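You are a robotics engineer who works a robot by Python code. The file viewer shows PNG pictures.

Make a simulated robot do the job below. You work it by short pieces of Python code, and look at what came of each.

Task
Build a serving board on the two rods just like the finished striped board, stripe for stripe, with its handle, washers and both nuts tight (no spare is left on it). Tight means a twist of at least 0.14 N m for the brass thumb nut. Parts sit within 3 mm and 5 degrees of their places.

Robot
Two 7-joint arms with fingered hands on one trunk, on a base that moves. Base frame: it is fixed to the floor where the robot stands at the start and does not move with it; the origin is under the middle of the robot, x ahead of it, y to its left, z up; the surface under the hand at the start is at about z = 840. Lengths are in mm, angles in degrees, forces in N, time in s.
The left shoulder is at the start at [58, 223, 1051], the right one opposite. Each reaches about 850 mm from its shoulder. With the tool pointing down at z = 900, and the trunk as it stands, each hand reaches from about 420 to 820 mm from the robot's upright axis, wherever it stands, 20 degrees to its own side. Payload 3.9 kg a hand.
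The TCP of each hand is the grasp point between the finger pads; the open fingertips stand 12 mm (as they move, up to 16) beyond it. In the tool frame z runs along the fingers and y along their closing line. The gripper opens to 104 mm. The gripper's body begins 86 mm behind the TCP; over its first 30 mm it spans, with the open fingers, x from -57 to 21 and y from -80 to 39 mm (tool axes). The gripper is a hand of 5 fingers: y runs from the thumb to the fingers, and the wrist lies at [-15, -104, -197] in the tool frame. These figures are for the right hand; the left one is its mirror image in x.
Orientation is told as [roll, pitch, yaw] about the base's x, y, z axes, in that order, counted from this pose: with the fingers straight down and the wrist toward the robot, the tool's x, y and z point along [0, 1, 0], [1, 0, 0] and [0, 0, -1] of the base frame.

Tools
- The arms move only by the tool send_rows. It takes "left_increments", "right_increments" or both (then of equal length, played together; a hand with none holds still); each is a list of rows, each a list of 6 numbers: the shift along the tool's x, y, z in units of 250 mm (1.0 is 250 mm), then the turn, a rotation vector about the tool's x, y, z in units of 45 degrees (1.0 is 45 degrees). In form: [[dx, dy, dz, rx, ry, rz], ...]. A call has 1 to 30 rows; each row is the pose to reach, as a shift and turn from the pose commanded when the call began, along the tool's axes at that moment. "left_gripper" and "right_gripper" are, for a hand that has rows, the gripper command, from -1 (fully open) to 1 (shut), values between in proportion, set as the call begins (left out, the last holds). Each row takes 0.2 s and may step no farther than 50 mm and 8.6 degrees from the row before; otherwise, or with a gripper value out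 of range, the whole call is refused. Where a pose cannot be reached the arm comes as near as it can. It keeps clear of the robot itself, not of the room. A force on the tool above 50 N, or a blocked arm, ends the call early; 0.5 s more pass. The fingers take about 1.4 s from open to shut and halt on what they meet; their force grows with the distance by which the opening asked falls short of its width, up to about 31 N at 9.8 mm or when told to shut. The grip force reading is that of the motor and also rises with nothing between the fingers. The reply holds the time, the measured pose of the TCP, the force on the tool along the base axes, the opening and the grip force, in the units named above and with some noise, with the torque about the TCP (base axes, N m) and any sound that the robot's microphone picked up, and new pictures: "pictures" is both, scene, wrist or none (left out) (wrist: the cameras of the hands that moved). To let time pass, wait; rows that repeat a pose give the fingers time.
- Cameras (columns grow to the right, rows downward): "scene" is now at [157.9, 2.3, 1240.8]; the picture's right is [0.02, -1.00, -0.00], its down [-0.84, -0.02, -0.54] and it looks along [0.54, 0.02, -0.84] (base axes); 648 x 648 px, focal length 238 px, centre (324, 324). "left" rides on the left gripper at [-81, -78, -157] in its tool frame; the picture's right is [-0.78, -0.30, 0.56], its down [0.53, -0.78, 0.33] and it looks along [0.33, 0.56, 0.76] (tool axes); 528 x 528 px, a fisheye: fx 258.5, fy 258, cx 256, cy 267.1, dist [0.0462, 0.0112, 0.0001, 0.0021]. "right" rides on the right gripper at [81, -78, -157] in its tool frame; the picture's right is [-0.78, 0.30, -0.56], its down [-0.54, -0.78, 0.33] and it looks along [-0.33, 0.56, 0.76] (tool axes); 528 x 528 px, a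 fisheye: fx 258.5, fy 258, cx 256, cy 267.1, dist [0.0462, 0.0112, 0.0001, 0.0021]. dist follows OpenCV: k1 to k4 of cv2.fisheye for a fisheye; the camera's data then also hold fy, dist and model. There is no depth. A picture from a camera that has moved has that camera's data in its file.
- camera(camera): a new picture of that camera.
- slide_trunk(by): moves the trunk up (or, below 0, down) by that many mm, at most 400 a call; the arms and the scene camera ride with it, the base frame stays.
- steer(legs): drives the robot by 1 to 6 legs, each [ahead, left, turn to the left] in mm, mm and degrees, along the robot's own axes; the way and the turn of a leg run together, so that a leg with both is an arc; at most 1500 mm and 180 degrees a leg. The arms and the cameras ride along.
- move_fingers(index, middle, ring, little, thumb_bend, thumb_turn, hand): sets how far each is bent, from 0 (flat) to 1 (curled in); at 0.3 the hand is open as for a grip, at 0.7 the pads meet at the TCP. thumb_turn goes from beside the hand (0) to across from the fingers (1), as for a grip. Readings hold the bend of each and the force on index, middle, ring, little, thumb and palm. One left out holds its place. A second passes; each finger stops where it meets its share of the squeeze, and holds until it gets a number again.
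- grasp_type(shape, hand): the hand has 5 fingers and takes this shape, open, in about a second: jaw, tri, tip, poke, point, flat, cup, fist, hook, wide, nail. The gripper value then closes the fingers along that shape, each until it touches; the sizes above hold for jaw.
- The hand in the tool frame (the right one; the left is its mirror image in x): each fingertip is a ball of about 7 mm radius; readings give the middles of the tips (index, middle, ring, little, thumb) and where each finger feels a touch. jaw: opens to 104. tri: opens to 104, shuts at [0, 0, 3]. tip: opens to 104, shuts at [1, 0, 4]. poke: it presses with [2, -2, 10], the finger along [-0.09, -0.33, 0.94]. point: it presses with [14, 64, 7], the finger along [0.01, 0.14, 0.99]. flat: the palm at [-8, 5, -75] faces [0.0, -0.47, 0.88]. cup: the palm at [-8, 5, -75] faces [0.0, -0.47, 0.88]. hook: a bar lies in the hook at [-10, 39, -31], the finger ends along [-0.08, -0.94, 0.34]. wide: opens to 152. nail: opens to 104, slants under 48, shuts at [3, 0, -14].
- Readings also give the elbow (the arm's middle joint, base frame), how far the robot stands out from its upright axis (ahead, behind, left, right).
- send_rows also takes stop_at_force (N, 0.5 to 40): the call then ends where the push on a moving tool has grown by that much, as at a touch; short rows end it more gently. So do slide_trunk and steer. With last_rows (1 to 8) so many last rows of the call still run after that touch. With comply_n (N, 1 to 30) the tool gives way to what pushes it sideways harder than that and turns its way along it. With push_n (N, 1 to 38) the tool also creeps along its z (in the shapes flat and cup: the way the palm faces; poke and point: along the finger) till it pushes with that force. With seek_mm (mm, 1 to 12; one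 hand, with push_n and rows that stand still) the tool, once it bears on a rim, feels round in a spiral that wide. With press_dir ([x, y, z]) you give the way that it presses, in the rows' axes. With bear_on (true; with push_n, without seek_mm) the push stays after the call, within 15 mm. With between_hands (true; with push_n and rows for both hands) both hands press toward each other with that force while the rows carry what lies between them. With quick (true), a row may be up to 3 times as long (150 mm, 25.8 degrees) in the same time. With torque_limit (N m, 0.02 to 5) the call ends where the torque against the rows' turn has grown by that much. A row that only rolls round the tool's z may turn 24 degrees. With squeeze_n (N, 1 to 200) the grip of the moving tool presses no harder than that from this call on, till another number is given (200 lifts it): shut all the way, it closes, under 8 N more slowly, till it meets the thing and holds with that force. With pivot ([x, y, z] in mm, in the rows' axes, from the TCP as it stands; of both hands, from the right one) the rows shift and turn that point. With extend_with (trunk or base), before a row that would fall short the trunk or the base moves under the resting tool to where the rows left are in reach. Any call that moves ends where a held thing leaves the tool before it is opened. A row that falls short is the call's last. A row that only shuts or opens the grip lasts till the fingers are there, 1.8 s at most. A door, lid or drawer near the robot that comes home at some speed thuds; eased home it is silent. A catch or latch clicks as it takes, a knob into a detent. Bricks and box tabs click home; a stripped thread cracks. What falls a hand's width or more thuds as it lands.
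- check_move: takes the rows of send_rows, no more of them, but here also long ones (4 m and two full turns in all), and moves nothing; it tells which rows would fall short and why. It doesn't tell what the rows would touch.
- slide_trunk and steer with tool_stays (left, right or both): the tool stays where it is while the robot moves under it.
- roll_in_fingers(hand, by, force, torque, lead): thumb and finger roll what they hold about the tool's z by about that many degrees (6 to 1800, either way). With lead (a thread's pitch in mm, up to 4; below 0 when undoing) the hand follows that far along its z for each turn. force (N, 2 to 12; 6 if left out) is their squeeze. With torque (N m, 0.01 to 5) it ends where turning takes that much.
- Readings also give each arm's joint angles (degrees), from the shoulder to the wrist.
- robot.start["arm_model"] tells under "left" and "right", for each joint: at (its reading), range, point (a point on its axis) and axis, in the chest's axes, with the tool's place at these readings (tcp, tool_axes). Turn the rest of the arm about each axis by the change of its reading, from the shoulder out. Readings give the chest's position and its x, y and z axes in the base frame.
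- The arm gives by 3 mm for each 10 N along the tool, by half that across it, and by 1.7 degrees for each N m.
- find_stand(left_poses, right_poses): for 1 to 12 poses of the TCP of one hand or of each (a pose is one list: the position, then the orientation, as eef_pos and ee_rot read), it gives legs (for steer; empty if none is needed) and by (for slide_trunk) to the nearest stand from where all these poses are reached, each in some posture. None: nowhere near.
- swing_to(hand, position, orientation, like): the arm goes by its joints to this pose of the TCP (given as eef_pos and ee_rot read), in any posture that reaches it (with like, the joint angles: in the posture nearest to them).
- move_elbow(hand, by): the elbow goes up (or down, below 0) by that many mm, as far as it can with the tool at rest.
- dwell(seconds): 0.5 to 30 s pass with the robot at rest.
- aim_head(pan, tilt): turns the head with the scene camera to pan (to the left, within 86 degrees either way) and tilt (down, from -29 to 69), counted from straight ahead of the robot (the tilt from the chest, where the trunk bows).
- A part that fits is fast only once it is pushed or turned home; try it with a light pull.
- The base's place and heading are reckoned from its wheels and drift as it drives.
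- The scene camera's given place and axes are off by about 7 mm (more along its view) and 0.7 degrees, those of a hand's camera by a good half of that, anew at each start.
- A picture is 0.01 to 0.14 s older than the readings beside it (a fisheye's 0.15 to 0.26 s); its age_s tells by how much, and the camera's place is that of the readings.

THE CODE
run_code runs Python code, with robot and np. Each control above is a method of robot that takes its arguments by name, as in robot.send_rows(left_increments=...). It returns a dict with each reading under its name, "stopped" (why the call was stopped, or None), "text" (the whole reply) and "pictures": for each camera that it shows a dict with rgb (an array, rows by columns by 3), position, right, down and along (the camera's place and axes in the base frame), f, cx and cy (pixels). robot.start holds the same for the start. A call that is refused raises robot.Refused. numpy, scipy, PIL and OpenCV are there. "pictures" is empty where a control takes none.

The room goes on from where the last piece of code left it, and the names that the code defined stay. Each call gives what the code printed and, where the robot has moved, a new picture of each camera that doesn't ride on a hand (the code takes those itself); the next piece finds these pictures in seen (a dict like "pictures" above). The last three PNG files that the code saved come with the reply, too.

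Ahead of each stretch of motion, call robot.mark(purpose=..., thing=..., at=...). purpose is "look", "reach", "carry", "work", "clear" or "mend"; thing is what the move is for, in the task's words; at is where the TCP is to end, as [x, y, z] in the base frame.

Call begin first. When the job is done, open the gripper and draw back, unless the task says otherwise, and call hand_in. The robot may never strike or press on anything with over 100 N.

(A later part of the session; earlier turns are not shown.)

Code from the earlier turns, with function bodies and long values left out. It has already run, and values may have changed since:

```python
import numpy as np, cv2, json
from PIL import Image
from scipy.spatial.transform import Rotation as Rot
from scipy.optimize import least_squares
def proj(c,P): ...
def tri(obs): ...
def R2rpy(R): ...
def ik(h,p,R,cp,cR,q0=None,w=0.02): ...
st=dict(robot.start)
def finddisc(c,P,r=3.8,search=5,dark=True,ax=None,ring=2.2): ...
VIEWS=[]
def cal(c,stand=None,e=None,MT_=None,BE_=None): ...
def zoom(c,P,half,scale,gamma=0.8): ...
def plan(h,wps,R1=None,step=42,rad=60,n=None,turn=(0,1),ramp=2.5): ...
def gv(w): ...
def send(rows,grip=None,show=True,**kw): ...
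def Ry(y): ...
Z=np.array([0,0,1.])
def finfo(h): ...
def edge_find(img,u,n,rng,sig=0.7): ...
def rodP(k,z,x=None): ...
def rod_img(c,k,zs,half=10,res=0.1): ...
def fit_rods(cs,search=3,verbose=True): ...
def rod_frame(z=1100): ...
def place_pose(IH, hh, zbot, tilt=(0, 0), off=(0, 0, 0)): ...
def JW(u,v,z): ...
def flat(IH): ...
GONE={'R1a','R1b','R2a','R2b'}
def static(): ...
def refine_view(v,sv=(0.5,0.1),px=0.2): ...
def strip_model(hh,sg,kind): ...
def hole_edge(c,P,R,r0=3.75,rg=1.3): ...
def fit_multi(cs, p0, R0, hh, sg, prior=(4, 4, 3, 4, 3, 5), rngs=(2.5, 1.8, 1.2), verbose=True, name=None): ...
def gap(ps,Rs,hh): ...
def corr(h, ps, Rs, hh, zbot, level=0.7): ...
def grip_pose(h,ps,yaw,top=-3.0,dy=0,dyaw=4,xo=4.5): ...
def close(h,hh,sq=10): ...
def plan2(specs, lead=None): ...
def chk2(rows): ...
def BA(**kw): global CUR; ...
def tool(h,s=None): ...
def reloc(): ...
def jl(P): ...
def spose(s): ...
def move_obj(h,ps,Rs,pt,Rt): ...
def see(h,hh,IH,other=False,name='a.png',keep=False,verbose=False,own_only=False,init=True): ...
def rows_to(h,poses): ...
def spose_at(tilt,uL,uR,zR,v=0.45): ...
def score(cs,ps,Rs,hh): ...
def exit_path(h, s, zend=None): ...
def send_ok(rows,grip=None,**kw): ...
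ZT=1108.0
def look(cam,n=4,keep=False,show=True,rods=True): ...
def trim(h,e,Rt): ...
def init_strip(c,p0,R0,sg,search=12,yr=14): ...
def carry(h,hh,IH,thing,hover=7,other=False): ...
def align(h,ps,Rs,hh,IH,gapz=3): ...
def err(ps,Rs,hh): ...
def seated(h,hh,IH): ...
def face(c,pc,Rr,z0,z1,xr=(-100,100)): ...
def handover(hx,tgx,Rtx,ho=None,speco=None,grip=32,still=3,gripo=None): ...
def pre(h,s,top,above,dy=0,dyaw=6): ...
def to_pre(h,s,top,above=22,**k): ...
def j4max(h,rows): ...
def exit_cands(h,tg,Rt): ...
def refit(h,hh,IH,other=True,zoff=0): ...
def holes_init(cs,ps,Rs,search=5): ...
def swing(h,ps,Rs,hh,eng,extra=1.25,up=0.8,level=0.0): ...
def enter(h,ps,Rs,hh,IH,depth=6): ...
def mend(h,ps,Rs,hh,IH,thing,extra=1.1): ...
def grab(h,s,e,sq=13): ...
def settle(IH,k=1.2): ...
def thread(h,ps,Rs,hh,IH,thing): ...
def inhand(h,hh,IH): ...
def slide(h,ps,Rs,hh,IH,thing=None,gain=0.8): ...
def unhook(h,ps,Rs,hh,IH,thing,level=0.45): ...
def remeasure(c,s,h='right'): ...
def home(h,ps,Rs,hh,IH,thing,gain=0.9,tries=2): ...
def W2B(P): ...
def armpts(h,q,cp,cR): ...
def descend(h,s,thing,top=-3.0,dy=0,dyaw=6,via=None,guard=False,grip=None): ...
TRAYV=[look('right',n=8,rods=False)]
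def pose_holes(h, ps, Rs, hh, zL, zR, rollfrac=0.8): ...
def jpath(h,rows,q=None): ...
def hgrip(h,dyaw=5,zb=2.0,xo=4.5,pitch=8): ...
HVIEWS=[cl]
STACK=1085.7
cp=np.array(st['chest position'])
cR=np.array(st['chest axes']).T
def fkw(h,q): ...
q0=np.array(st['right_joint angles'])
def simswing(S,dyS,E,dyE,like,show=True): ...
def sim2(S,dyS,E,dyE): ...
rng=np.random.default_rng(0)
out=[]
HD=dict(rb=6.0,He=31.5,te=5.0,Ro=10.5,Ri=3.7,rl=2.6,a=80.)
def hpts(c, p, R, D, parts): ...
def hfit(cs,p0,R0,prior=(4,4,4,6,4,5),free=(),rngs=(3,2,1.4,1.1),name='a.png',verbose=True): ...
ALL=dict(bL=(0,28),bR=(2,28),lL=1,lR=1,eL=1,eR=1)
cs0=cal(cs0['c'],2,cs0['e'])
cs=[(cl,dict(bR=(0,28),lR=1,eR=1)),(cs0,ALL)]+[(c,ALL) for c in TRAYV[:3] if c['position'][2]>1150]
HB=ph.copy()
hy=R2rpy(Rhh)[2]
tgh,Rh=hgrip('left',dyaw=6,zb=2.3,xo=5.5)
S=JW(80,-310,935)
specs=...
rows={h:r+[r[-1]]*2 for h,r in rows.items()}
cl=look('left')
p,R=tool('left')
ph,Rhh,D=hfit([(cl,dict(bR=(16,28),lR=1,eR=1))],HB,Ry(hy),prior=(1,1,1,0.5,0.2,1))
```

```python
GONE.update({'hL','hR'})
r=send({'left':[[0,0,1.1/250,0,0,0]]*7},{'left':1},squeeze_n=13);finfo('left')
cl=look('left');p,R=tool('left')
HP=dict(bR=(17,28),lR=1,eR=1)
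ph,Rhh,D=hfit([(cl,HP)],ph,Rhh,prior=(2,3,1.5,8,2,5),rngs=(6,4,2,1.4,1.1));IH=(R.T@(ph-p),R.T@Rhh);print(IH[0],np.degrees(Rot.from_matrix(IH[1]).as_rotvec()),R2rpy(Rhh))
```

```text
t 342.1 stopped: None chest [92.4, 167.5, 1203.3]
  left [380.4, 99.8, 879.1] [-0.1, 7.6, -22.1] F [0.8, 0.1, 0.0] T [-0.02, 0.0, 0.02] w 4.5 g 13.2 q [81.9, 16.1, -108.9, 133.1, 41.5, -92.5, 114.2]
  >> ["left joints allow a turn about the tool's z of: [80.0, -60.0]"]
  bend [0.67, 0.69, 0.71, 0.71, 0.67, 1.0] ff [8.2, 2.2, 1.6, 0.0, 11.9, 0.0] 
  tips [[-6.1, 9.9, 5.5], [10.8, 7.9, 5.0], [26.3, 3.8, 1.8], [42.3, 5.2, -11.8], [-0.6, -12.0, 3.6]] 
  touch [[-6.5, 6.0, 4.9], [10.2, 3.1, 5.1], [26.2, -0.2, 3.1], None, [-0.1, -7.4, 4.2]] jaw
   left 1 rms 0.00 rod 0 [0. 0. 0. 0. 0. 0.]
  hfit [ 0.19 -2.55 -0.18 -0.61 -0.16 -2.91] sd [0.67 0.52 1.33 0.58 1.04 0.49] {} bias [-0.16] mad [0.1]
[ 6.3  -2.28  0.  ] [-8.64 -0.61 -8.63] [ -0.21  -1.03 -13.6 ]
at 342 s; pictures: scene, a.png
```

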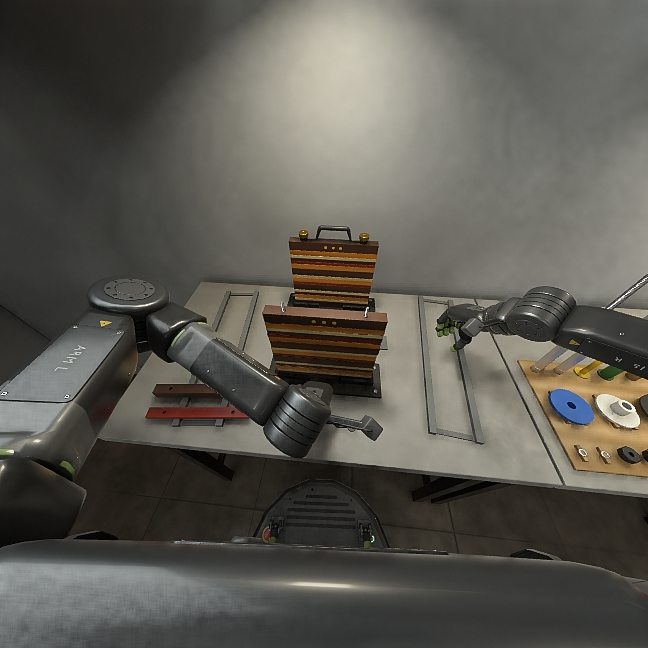

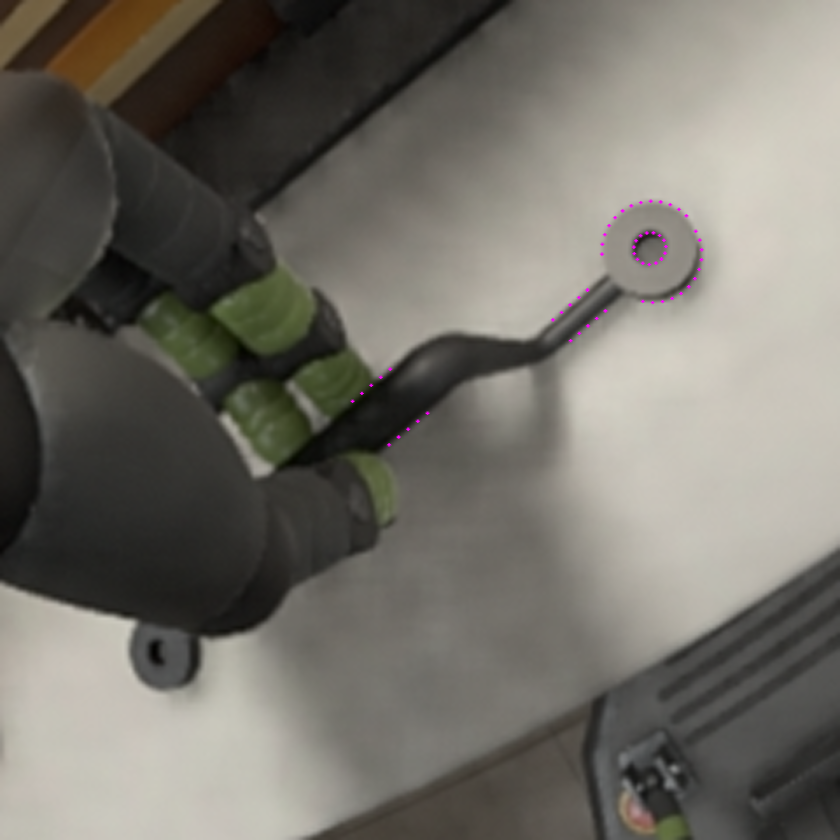

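```python
HP=dict(bR=(17,28),lR=1,eR=1,eL=0)
ph,Rhh,D=hfit([(cl,HP)],ph,Rhh,prior=(2,3,2,8,2,5),rngs=(4,2,1.4,1.1));p,R=tool('left');IH=(R.T@(ph-p),R.T@Rhh);print(IH[0],np.degrees(Rot.from_matrix(IH[1]).as_rotvec()),R2rpy(Rhh))
HHH=36.4
def hplace(IH,zbot,dyaw=0):
    m,y=rod_frame();Rs=Ry(y+dyaw);R=Rs@IH[1].T;return np.r_[m[:2],zbot+HHH]-R@IH[0],R
tg,Rt=hplace(IH,ZT+8,dyaw=1.0)
wps=[p+45*Z,JW(-112,-25,1000),JW(-96,-32,1100),JW(-70,-20,tg[2]+22),tg+16*Z,tg]
rows=plan('left',wps,Rt,rad=[25,40,40,30,12],turn=(.15,.85),step=34);rows=rows+[rows[-1]]*3
J=jpath('left',rows);print(len(rows),J[:,3].round(0),J[-1].round(0),R2rpy(Rt),chk2({'left':rows})[:30])
p0,R0=tool('left');print(np.array([jl(p0+R0@np.array(r_[:3])*250) for r_ in rows]).round(0))
```

```text
hfit [ 0.42  0.19  1.04  0.8  -0.72 -0.24] sd [0.37 0.31 0.72 0.23 0.49 0.15] {} bias [-0.15] mad [0.09]
[ 6.74 -2.    1.01] [-7.89 -1.41 -8.81] [ -0.94  -0.23 -13.37]
17 [134. 135. 135. 134. 132. 130. 128. 125. 122. 118. 113. 108. 106. 107. 107. 107. 107.] [105.  19. -76. 107.  80. -98.  74.   0.] [  0.8    7.97 -25.7 ] every row is in reach
left fin
[[-131.   -2.  889.]
 [-131.   -2.  911.]
 [-127.   -8.  942.]
 [-119.  -16.  972.]
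 [-112.  -23. 1002.]
 [-107.  -27. 1034.]
 [-102.  -30. 1065.]
 [ -95.  -30. 1096.]
 [ -86.  -28. 1127.]
 [ -75.  -23. 1157.]
 [ -50.  -16. 1173.]
 [ -18.  -11. 1171.]
 [   0.   -7. 1163.]
 [   1.   -7. 1153.]
 [   1.   -7. 1153.]
 [   1.   -7. 1153.]
 [   1.   -7. 1153.]]
at 342 s; pictures: scene, a.png
```

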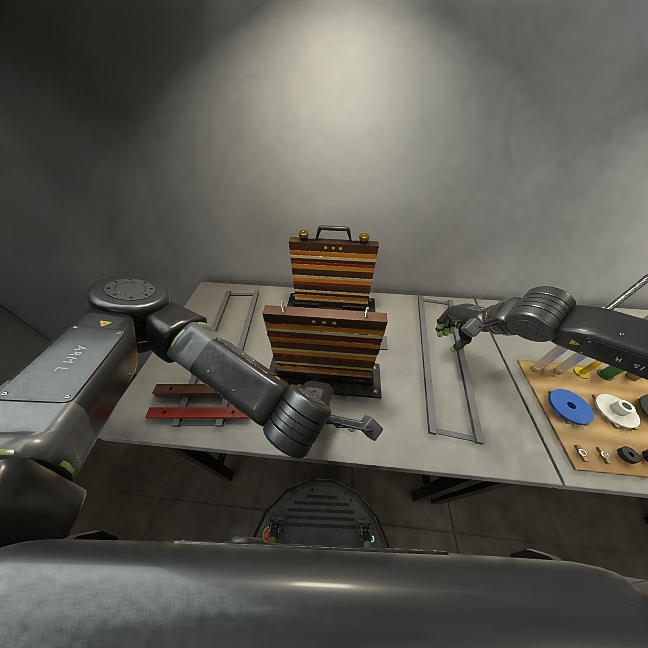

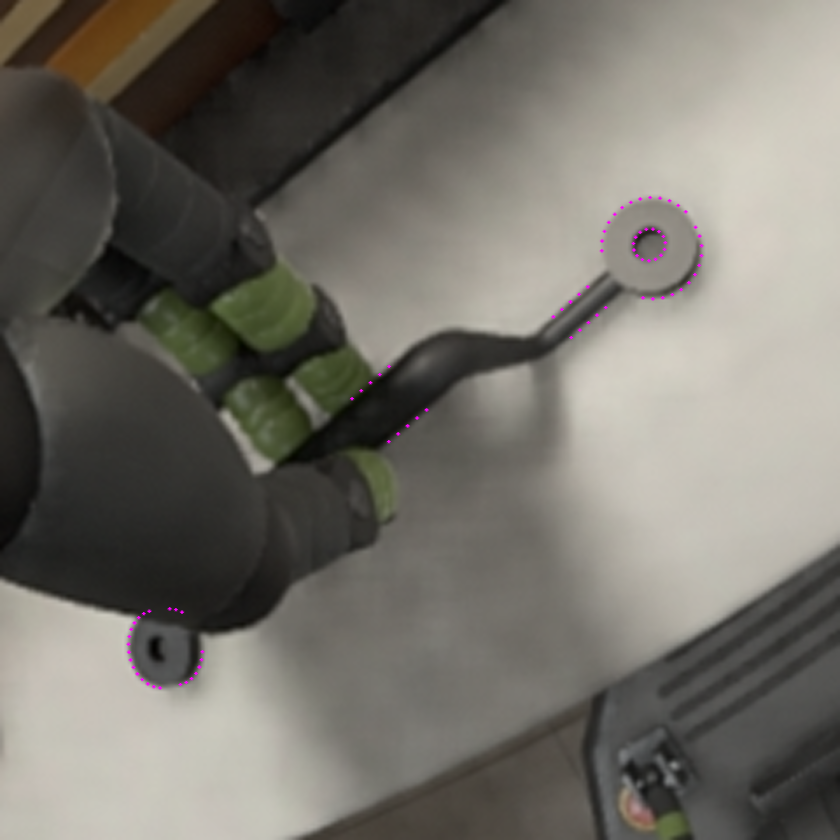

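```python
def hgap(ph,Rhh):
    m,y=rod_frame();Rj=Ry(y);out=[]
    for k,s_ in (('L',1),('R',-1)):
        B=ph+Rhh@[s_*80,0,HHH];d=Rj.T@(B-rodP(k,ZT)[0]);out.append([d[0],d[1],-d[2]])
    return np.array(out)
def hsee(IH,wide=True):
    cl=look('left',n=6);cs_=look('scene',n=6);p,R=tool('left')
    cs=[(cl,HP),(cs_,dict(lL=1,lR=1,eL=1,eR=1,bR=(20,28)))]
    ph,Rhh,D=hfit(cs[:1],p+R@IH[0],R@IH[1],prior=(1.5,1.5,1.5,8,3,4),rngs=(7,4,2,1.4) if wide else (3,2,1.4),name=None,verbose=False)
    ph,Rhh,D=hfit(cs,ph,Rhh,prior=(2,2,2,6,3,4),rngs=(2,1.4,1.1))
    IH=(R.T@(ph-p),R.T@Rhh);print('  handle',ph,R2rpy(Rhh),'gap',hgap(ph,Rhh).ravel(),'\n  in hand',IH[0],np.degrees(Rot.from_matrix(IH[1]).as_rotvec()))
    return ph,Rhh,IH,cs
robot.mark(purpose='carry',thing='handle',at=hplace(IH,STACK)[0].round(1).tolist())
r=send_ok({'left':rows});finfo('left')
ph,Rhh,IH,cs=hsee(IH)
```

```text
t 345.6 stopped: None chest [93.3, 168.0, 1202.4]
  left [506.2, 54.8, 1154.1] [0.8, 8.2, -25.8] F [-0.3, -0.2, -0.4] T [0.04, -0.04, -0.02] w 4.6 g 13.3 q [108.7, 19.7, -79.1, 106.4, 82.2, -94.7, 74.5]
  >> ["left joints allow a turn about the tool's z of: [150.0, -110.0]"]
  bend [0.68, 0.69, 0.71, 0.71, 0.67, 1.0] ff [7.7, 3.1, 2.2, 0.0, 11.9, 0.1] 
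  tips [[-7.1, 10.8, 4.0], [10.8, 7.9, 5.0], [26.8, 3.2, -0.1], [42.3, 5.2, -11.8], [-0.6, -12.0, 3.6]] 
  touch [[-6.6, 5.9, 5.1], [10.5, 3.3, 5.0], [26.7, -0.1, 5.2], None, [0.2, -6.7, 3.8]] jaw
   left 12 rms 0.12 rod 0 [ 0.13 -0.16  0.02  0.09  0.    0.  ]
   scene 6 rms 0.08 rod 0 [-0.01  0.05  0.12 -0.    0.01  0.02]
  hfit [-0.37  0.41  1.06  0.24  0.6  -0.34] sd [0.27 0.18 0.28 0.27 0.23 0.16] {} bias [-0.17  0.1 ] mad [0.14, 0.36]
  handle [ 507.03   64.39 1154.2 ] [ -0.41   2.74 -18.02] gap [ 3.67 -0.73  9.27  3.61 -0.95 10.42] 
  in hand [10.46 -2.97  0.43] [-5.36 -1.94 -7.98]
at 346 s; pictures: scene, a.png
```

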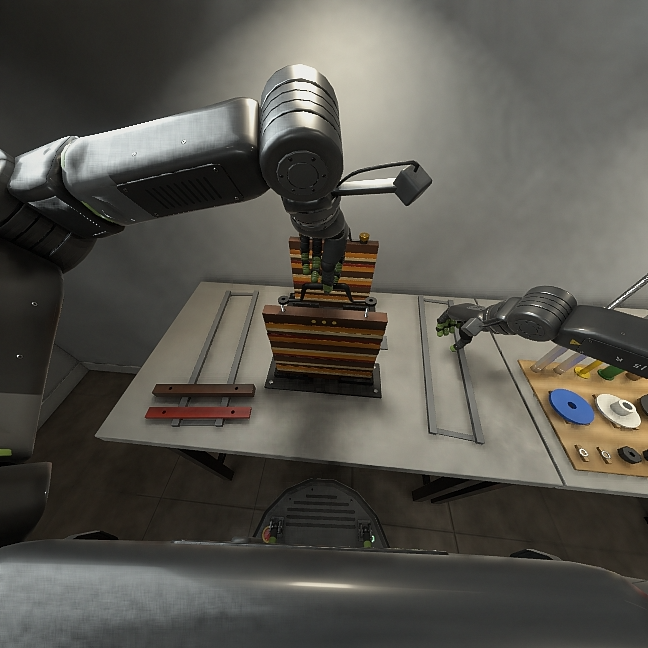

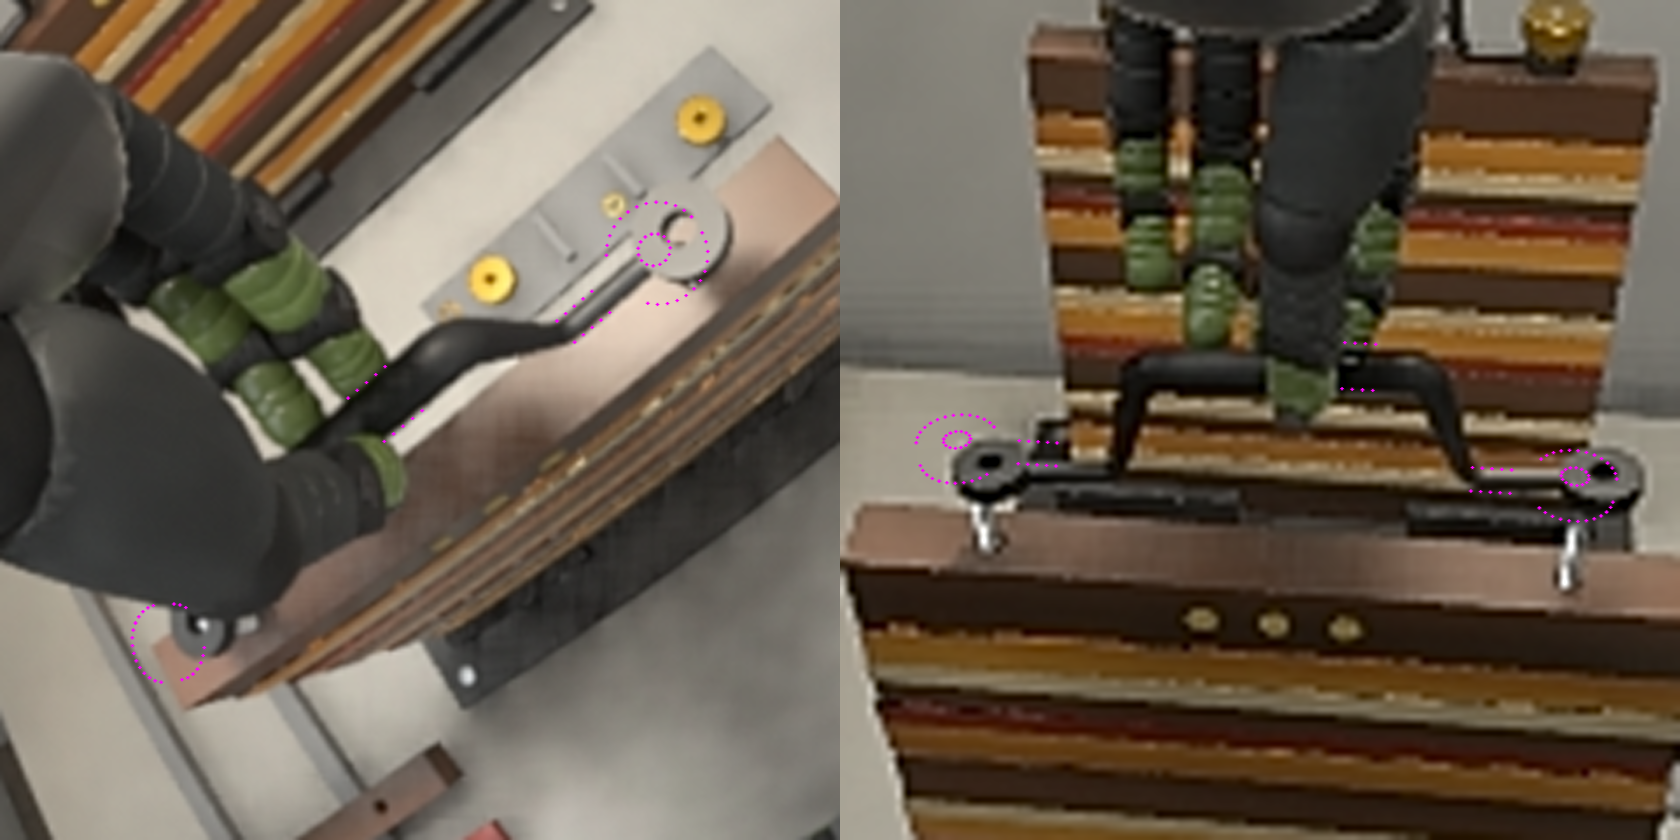

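```python
def hz(c,p,R):
    half,sc=(60,7) if c['cam']=='scene' else (120,3.5);return zoom(c,p+R[:,2]*18+R[:,0]*{'left':-20,'right':20,'scene':0}[c['cam']],half,sc)[1],sc
(oa,sa),(ob,sb)=hz(cs[0][0],ph,Rhh),hz(cs[1][0],ph,Rhh)
EL=tri([(cs[0][0],oa+np.array([201,626])/sa),(cs[1][0],ob+np.array([150,462])/sb)]);ER=tri([(cs[0][0],oa+np.array([679,229])/sa),(cs[1][0],ob+np.array([763,471])/sb)])
print(jl(EL),jl(ER),np.linalg.norm(EL-ER))
def from_eyes(EL,ER,Pb):
    x=(EL-ER)/np.linalg.norm(EL-ER);M=(EL+ER)/2;z=M-Pb;z-=x*(x@z);z/=np.linalg.norm(z);R=np.c_[x,np.cross(z,x),z];return M-z*HD['He'],R
p,R=tool('left');p0,R0=from_eyes(EL,ER,p+R@[5,-2,4])
ph,Rhh,D=hfit(cs,p0,R0,prior=(2,2,2,6,3,4),rngs=(3,2,1.4,1.1));IH=(R.T@(ph-p),R.T@Rhh)
print(R2rpy(Rhh),hgap(ph,Rhh),IH[0],np.degrees(Rot.from_matrix(IH[1]).as_rotvec()))
```

```text
[  -0.41   75.48 1115.28] [  -1.98  -82.87 1127.96] 158.85865215489963
  hfit [ 0.6   1.36  0.77  0.3  -0.1   0.59] sd [0.16 0.14 0.18 0.21 0.13 0.1 ] {} bias [-0.03 -0.08] mad [0.15, 0.08]
[ -4.73   3.67 -19.38] [[-3.96  1.19  0.29]
 [-3.45 -2.02 13.45]] [ 5.96 -0.81  3.22] [-4.68 -6.17 -6.45]
at 346 s; pictures: a.png
```

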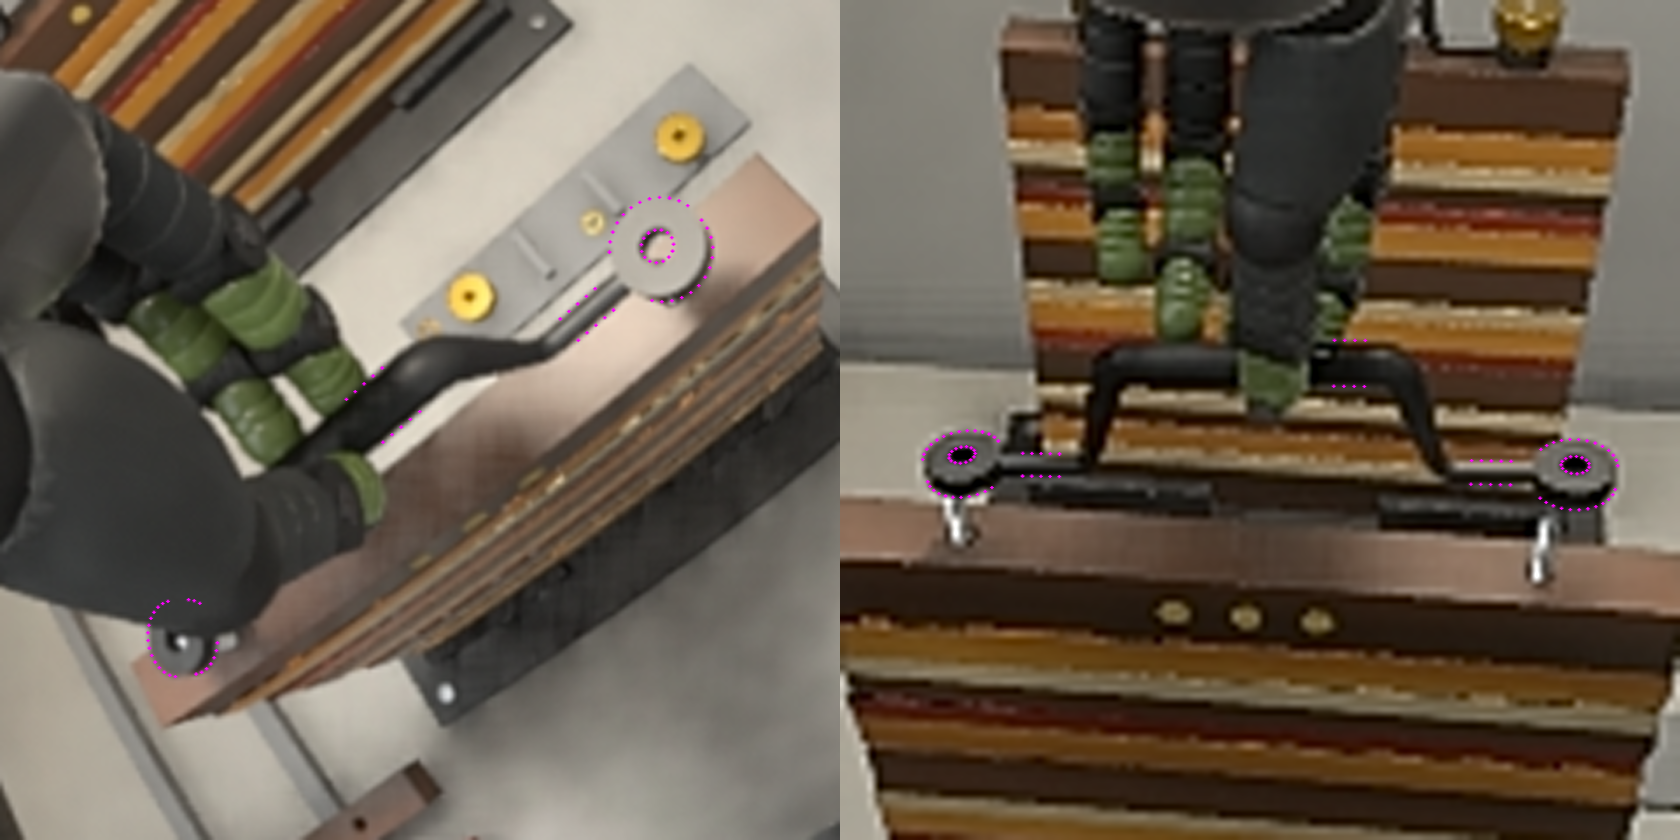

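```python
def hpose(ph,Rhh,zL,zR,rollfrac=0.9):
    m,y=rod_frame();Rj=Ry(y);A=np.r_[rodP('L',ZT)[0][:2],zL];B=np.r_[rodP('R',ZT)[0][:2],zR]
    x=(A-B)/np.linalg.norm(A-B);yv=Rj[:,1];z=np.cross(x,yv);R0=np.c_[x,yv,z]
    roll=Rot.from_matrix(Rj.T@Rhh).as_rotvec()[0];Rt=R0@Rot.from_rotvec([roll*(1-rollfrac),0,0]).as_matrix()
    return move_obj('left',ph,Rhh,(A+B)/2-Rt[:,2]*HHH,Rt)
p1,R1_=hpose(ph,Rhh,ZT+4,ZT+3.2);print(p1-tool('left')[0],R2rpy(R1_))
rows=plan('left',[p1],R1_,n=4,ramp=1.2);r=send_ok({'left':rows+[rows[-1]]*3});finfo('left')
ph,Rhh,IH,cs=hsee(IH,wide=False)
```

```text
[-1.58  0.88 -3.59] [  6.15   5.41 -24.1 ]
t 347.3 stopped: None chest [93.3, 167.9, 1202.4]
  left [505.1, 53.9, 1149.3] [6.1, 5.4, -23.7] F [-0.1, 1.0, -1.3] T [0.03, -0.01, 0.0] w 4.4 g 13.3 q [110.5, 16.8, -81.6, 107.2, 79.6, -97.7, 77.1]
  >> ["left joints allow a turn about the tool's z of: [160.0, -100.0]"]
  bend [0.68, 0.69, 0.71, 0.71, 0.67, 1.0] ff [7.5, 3.0, 1.5, 0.1, 11.7, 0.0] 
  tips [[-7.1, 10.8, 4.0], [10.9, 8.6, 4.2], [26.8, 3.2, -0.1], [42.3, 5.2, -11.8], [-0.6, -12.0, 3.6]] 
  touch [[-6.9, 4.5, 4.7], [10.7, 3.1, 6.6], [25.5, 1.1, 5.5], None, [-0.3, -7.7, 3.9]] jaw
   left 12 rms 0.11 rod 0 [ 0.06 -0.13 -0.56  0.08  0.04  0.06]
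   scene 7 rms 0.12 rod 0 [-0.06  0.08  0.06  0.01  0.01  0.  ]
  hfit [-0.08  0.12  0.17  0.02  0.17  0.02] sd [0.16 0.17 0.25 0.21 0.18 0.1 ] {} bias [ 0.03 -0.07] mad [0.15, 0.13]
  handle [ 504.95   58.81 1147.36] [ -1.51  -0.28 -18.12] gap [-3.    1.09  0.87 -3.01  0.53  5.08] 
  in hand [ 5.81 -1.02  3.07] [-5.44 -7.83 -6.07]
at 347 s; pictures: scene, a.png
```

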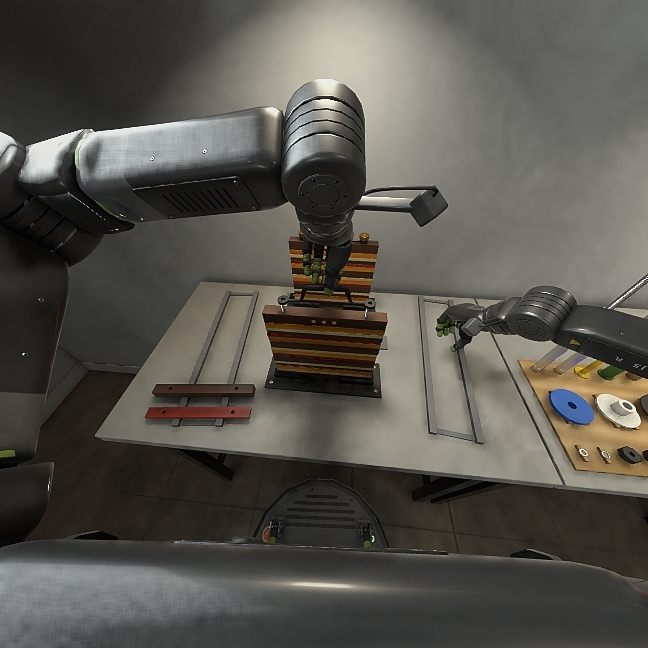

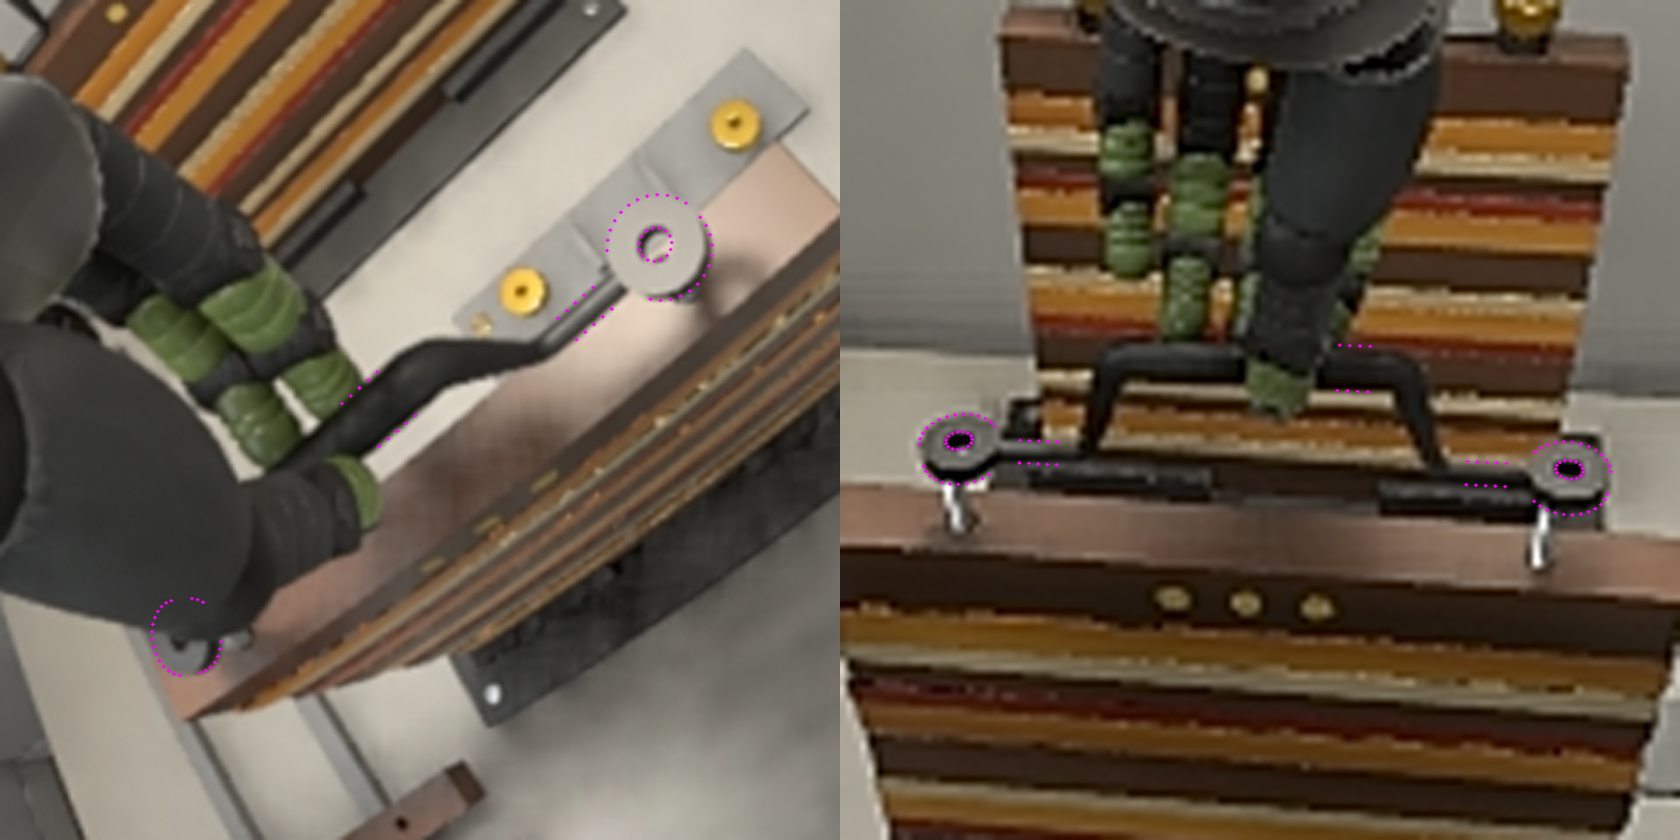

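```python
p1,R1_=hpose(ph,Rhh,ZT+3.2,ZT+3.2,rollfrac=0.5);print(p1-tool('left')[0],R2rpy(R1_))
rows=plan('left',[p1],R1_,n=2,ramp=1);r=send_ok({'left':rows+[rows[-1]]*3});finfo('left')
ph,Rhh,IH,cs=hsee(IH,wide=False)
```

```text
[-0.05  2.1   0.07] [  7.56   5.69 -23.63]
t 348.3 stopped: None chest [93.3, 167.9, 1202.4]
  left [504.9, 55.9, 1150.1] [7.7, 6.1, -23.2] F [0.9, -0.5, -0.9] T [0.0, -0.01, 0.0] w 4.8 g 12.6 q [111.1, 16.0, -82.1, 106.4, 80.1, -99.1, 76.9]
  >> ["left joints allow a turn about the tool's z of: [160.0, -100.0]"]
  bend [0.67, 0.69, 0.71, 0.71, 0.67, 1.0] ff [8.1, 3.4, 0.3, 0.0, 11.2, 0.1] 
  tips [[-5.0, 9.8, 4.0], [10.7, 8.5, 4.4], [26.6, 3.6, -1.2], [42.3, 5.2, -11.8], [-0.9, -11.4, 3.1]] 
  touch [[-4.9, 6.5, 3.5], [10.3, 3.5, 6.0], None, None, [-0.3, -5.7, 4.1]] jaw
   left 12 rms 0.14 rod 0 [-0.09 -0.29 -0.24 -0.   -0.09 -0.09]
   scene 6 rms 0.17 rod 0 [ 0.1   0.09 -0.   -0.01  0.01  0.03]
  hfit [ 0.75 -1.31 -2.44 -0.42 -1.56  0.44] sd [0.14 0.17 0.25 0.22 0.16 0.09] {} bias [-0.26 -0.13] mad [0.14, 0.2]
  handle [ 504.19   62.87 1152.09] [ -1.05   0.37 -16.98] gap [ 0.92 -2.89  6.22  0.9  -0.23  9.17] 
  in hand [ 7.39 -2.9  -0.26] [-5.27 -9.12 -6.61]
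at 348 s; pictures: scene, a.png
```

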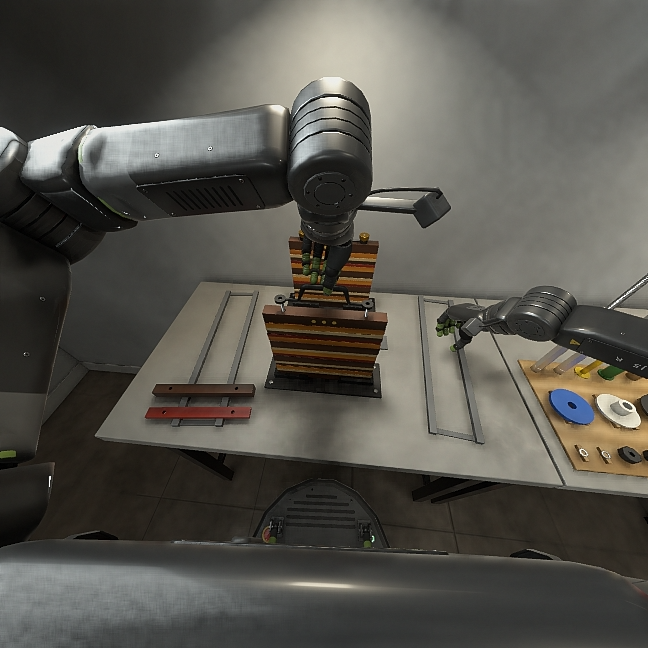

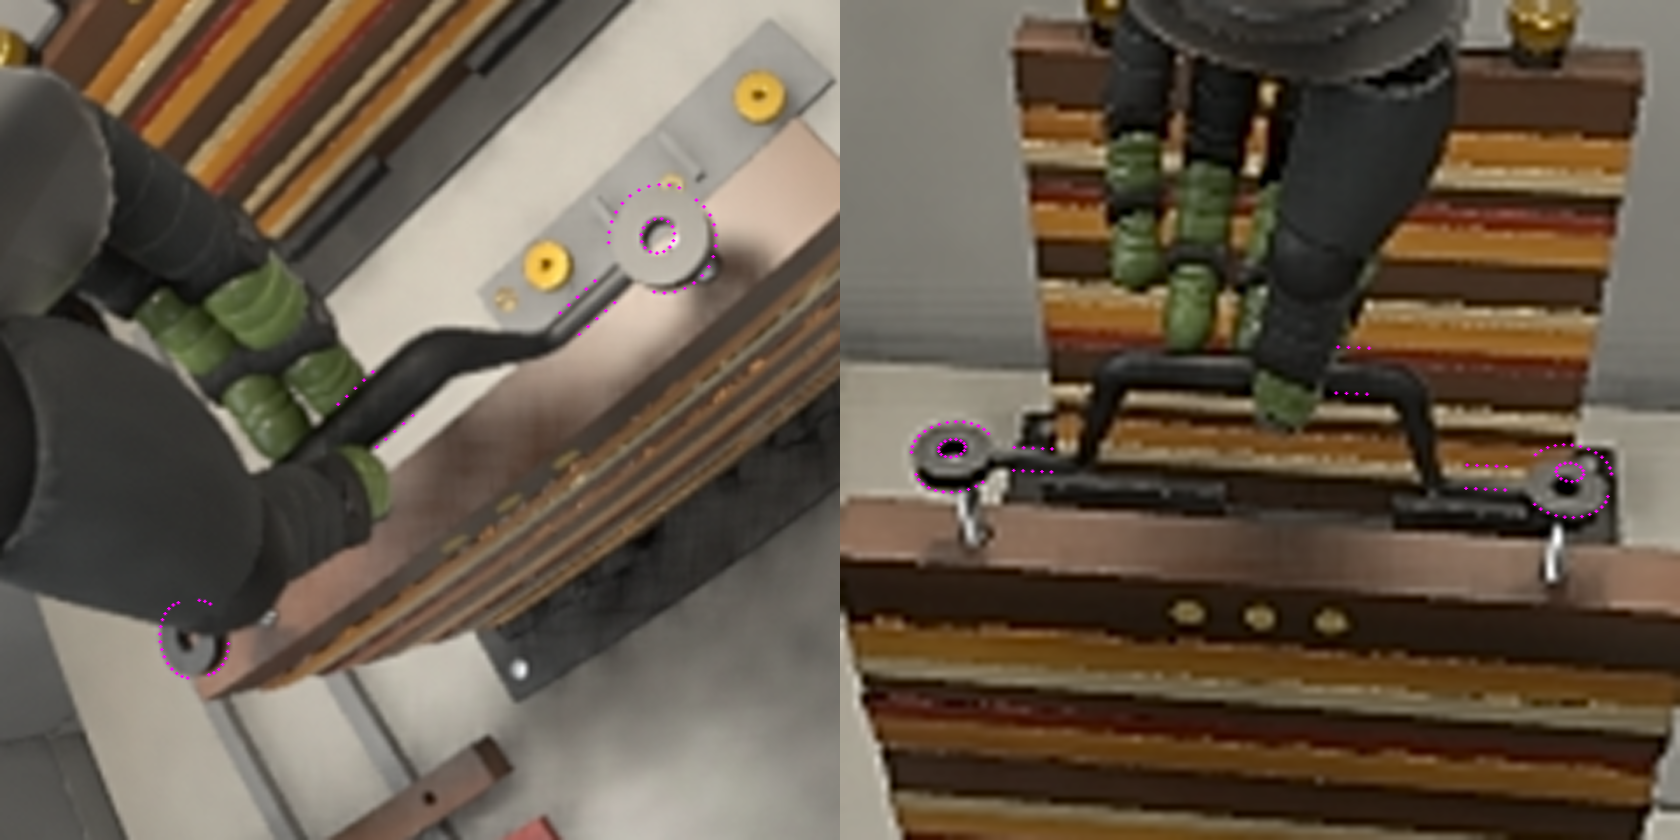

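```python
def hfit2(cs,IH,search=6):
    p,R=tool('left');p0,R0=p+R@IH[0],R@IH[1];cl,cs_=cs[0][0],cs[1][0]
    ph,Rhh,D=hfit([(cl,HP)],p0,R0,prior=(1,1,0.8,5,2,3),rngs=(4,2.5,1.4),name=None,verbose=False)
    obs=[]
    for s_ in (1,-1):
        P=ph+Rhh@[s_*80,0,HD['He']]
        obs.append((cs_,s_,)+finddisc(cs_,P,r=3.5,search=search,ax=(Rhh[:,1],Rhh[:,0]),ring=4.5))
    obs.append((cl,-1,proj(cl,ph+Rhh@[-80,0,HD['He']])[0],1.0));obs.append((cl,1,proj(cl,ph+Rhh@[80,0,HD['He']])[0],0.5))
    print('  scores',[round(float(o[3]),2) for o in obs])
    def f(x):
        pp=p0+R0@x[:3];RR=R0@Rot.from_rotvec(np.radians(x[3:])).as_matrix()
        return np.r_[np.concatenate([(proj(c,pp+RR@[s_*80,0,HD['He']])[0]-uv)*w/0.3 for c,s_,uv,w in obs if uv is not None]),x/[1,1,1,6,4,4]]
    x=least_squares(f,np.zeros(6)).x;ph=p0+R0@x[:3];Rhh=R0@Rot.from_rotvec(np.radians(x[3:])).as_matrix()
    ph,Rhh,D=hfit(cs,ph,Rhh,prior=(1,1,0.8,4,1,1),rngs=(1.4,1.0))
    IH=(R.T@(ph-p),R.T@Rhh);print('  handle',ph,R2rpy(Rhh),'gap',hgap(ph,Rhh).ravel(),'\n  in hand',IH[0],np.degrees(Rot.from_matrix(IH[1]).as_rotvec()))
    return ph,Rhh,IH
IH=(np.array([5.9,-1.0,3.1]),Rot.from_rotvec(np.radians([-5.4,-7.8,-6.1])).as_matrix())
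ph,Rhh,IH=hfit2(cs,IH)
```

```text
scores [0.83, 0.93, 1.0, 0.5]
  hfit [ 0.01  0.69  0.28  1.11 -0.01 -0.01] sd [0.16 0.16 0.22 0.23 0.15 0.09] {} bias [ 0.01 -0.03] mad [0.15, 0.17]
  handle [ 505.88   61.21 1147.99] [  1.4    1.12 -16.2 ] gap [ 1.37 -2.32  5.57  1.42  2.41  1.65] 
  in hand [ 6.03 -0.28  3.43] [-4.31 -6.76 -7.43]
at 348 s; pictures: a.png
```

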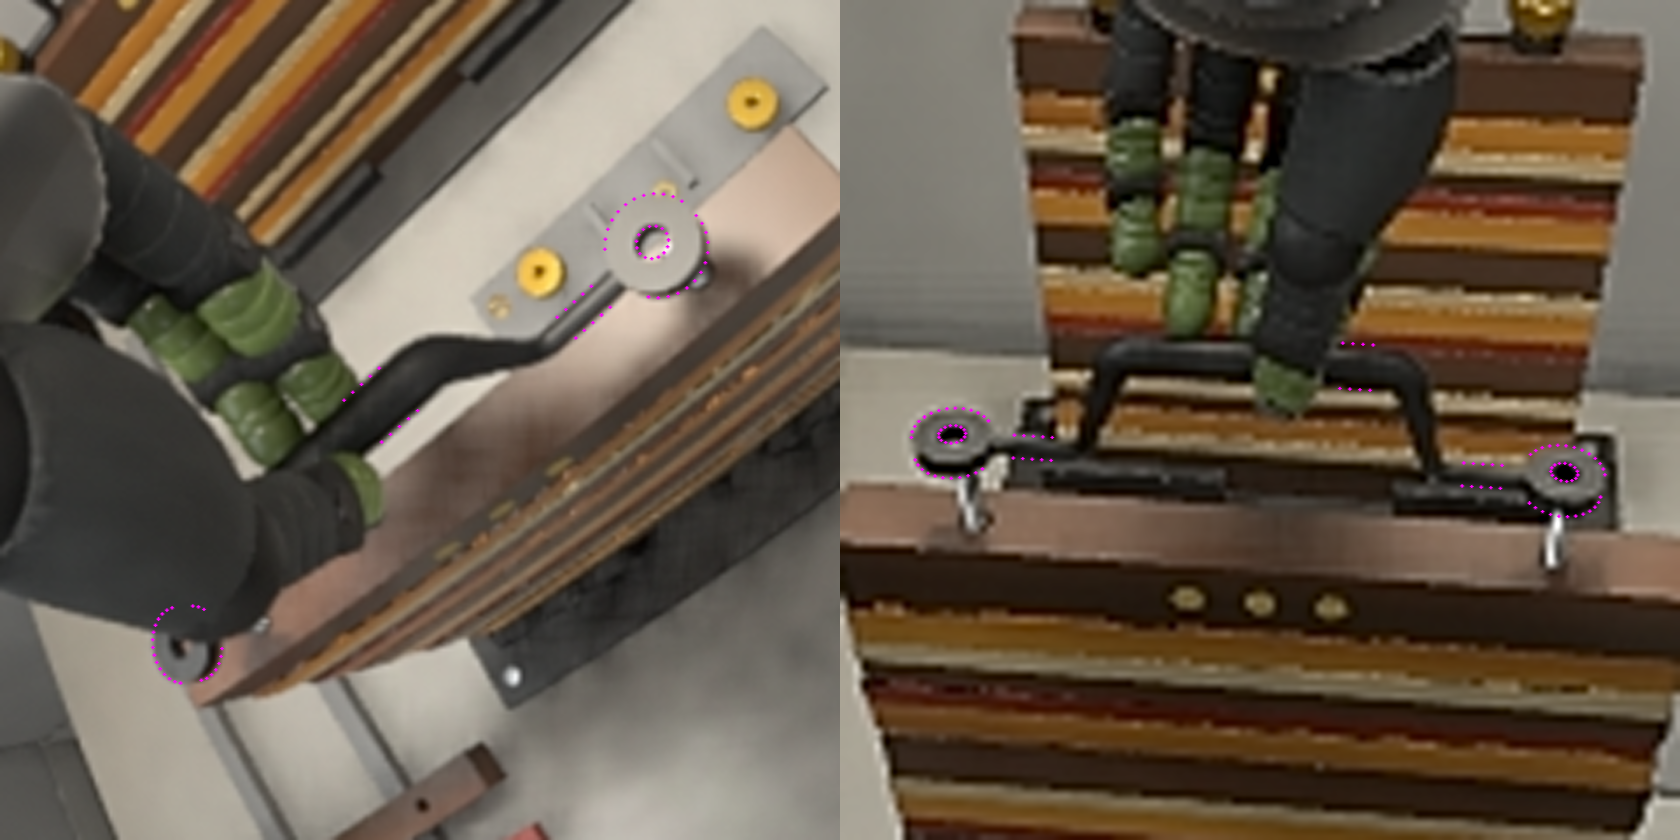

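```python
def hsee(IH):
    cl=look('left',n=6);cs_=look('scene',n=6,show=False)
    cs=[(cl,HP),(cs_,dict(lL=1,lR=1,eL=1,eR=1))]
    return hfit2(cs,IH)+(cs,)
p1,R1_=hpose(ph,Rhh,ZT+3.2,ZT+2.2,rollfrac=0.4);p,R=tool('left');p1=p+(p1-p)*[.8,.8,1];print(p1-p,R2rpy(R1_))
rows=plan('left',[p1],R1_,n=2,ramp=1);r=send_ok({'left':rows+[rows[-1]]*3});finfo('left')
ph,Rhh,IH,cs=hsee(IH)
```

```text
[-0.6  -0.4  -0.78] [  6.75   5.45 -25.08]
t 349.4 stopped: None chest [93.3, 167.9, 1202.4]
  left [504.5, 55.6, 1150.0] [6.6, 5.1, -25.3] F [0.3, -0.5, -1.0] T [0.01, -0.02, 0.01] w 4.6 g 13.4 q [110.5, 17.2, -81.5, 107.9, 79.3, -97.5, 75.9]
  >> ["left joints allow a turn about the tool's z of: [160.0, -100.0]"]
  bend [0.68, 0.69, 0.71, 0.71, 0.67, 1.0] ff [7.5, 3.1, 0.3, 0.0, 10.7, 0.1] 
  tips [[-5.0, 9.8, 4.0], [10.7, 8.5, 4.4], [26.9, 4.0, -1.1], [42.3, 5.2, -11.8], [0.6, -11.0, 3.2]] 
  touch [[-4.7, 5.9, 3.6], [9.8, 4.2, 4.1], None, None, [0.4, -6.5, 3.9]] jaw
   left 12 rms 0.10 rod 0 [ 0.05 -0.14 -0.34 -0.05 -0.07 -0.03]
  scores [0.82, 0.93, 1.0, 0.5]
  hfit [ 0.08 -0.32 -0.2  -0.3  -0.24  0.05] sd [0.16 0.16 0.24 0.22 0.16 0.1 ] {} bias [-0.   -0.06] mad [0.16, 0.1]
  handle [ 505.17   61.29 1148.1 ] [ -0.25  -0.05 -19.26] gap [ 0.23  1.97  3.36  0.21 -1.75  4.05] 
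  in hand [ 6.31 -0.66  3.08] [-4.78 -7.16 -6.41]
at 349 s; pictures: scene, a.png
```

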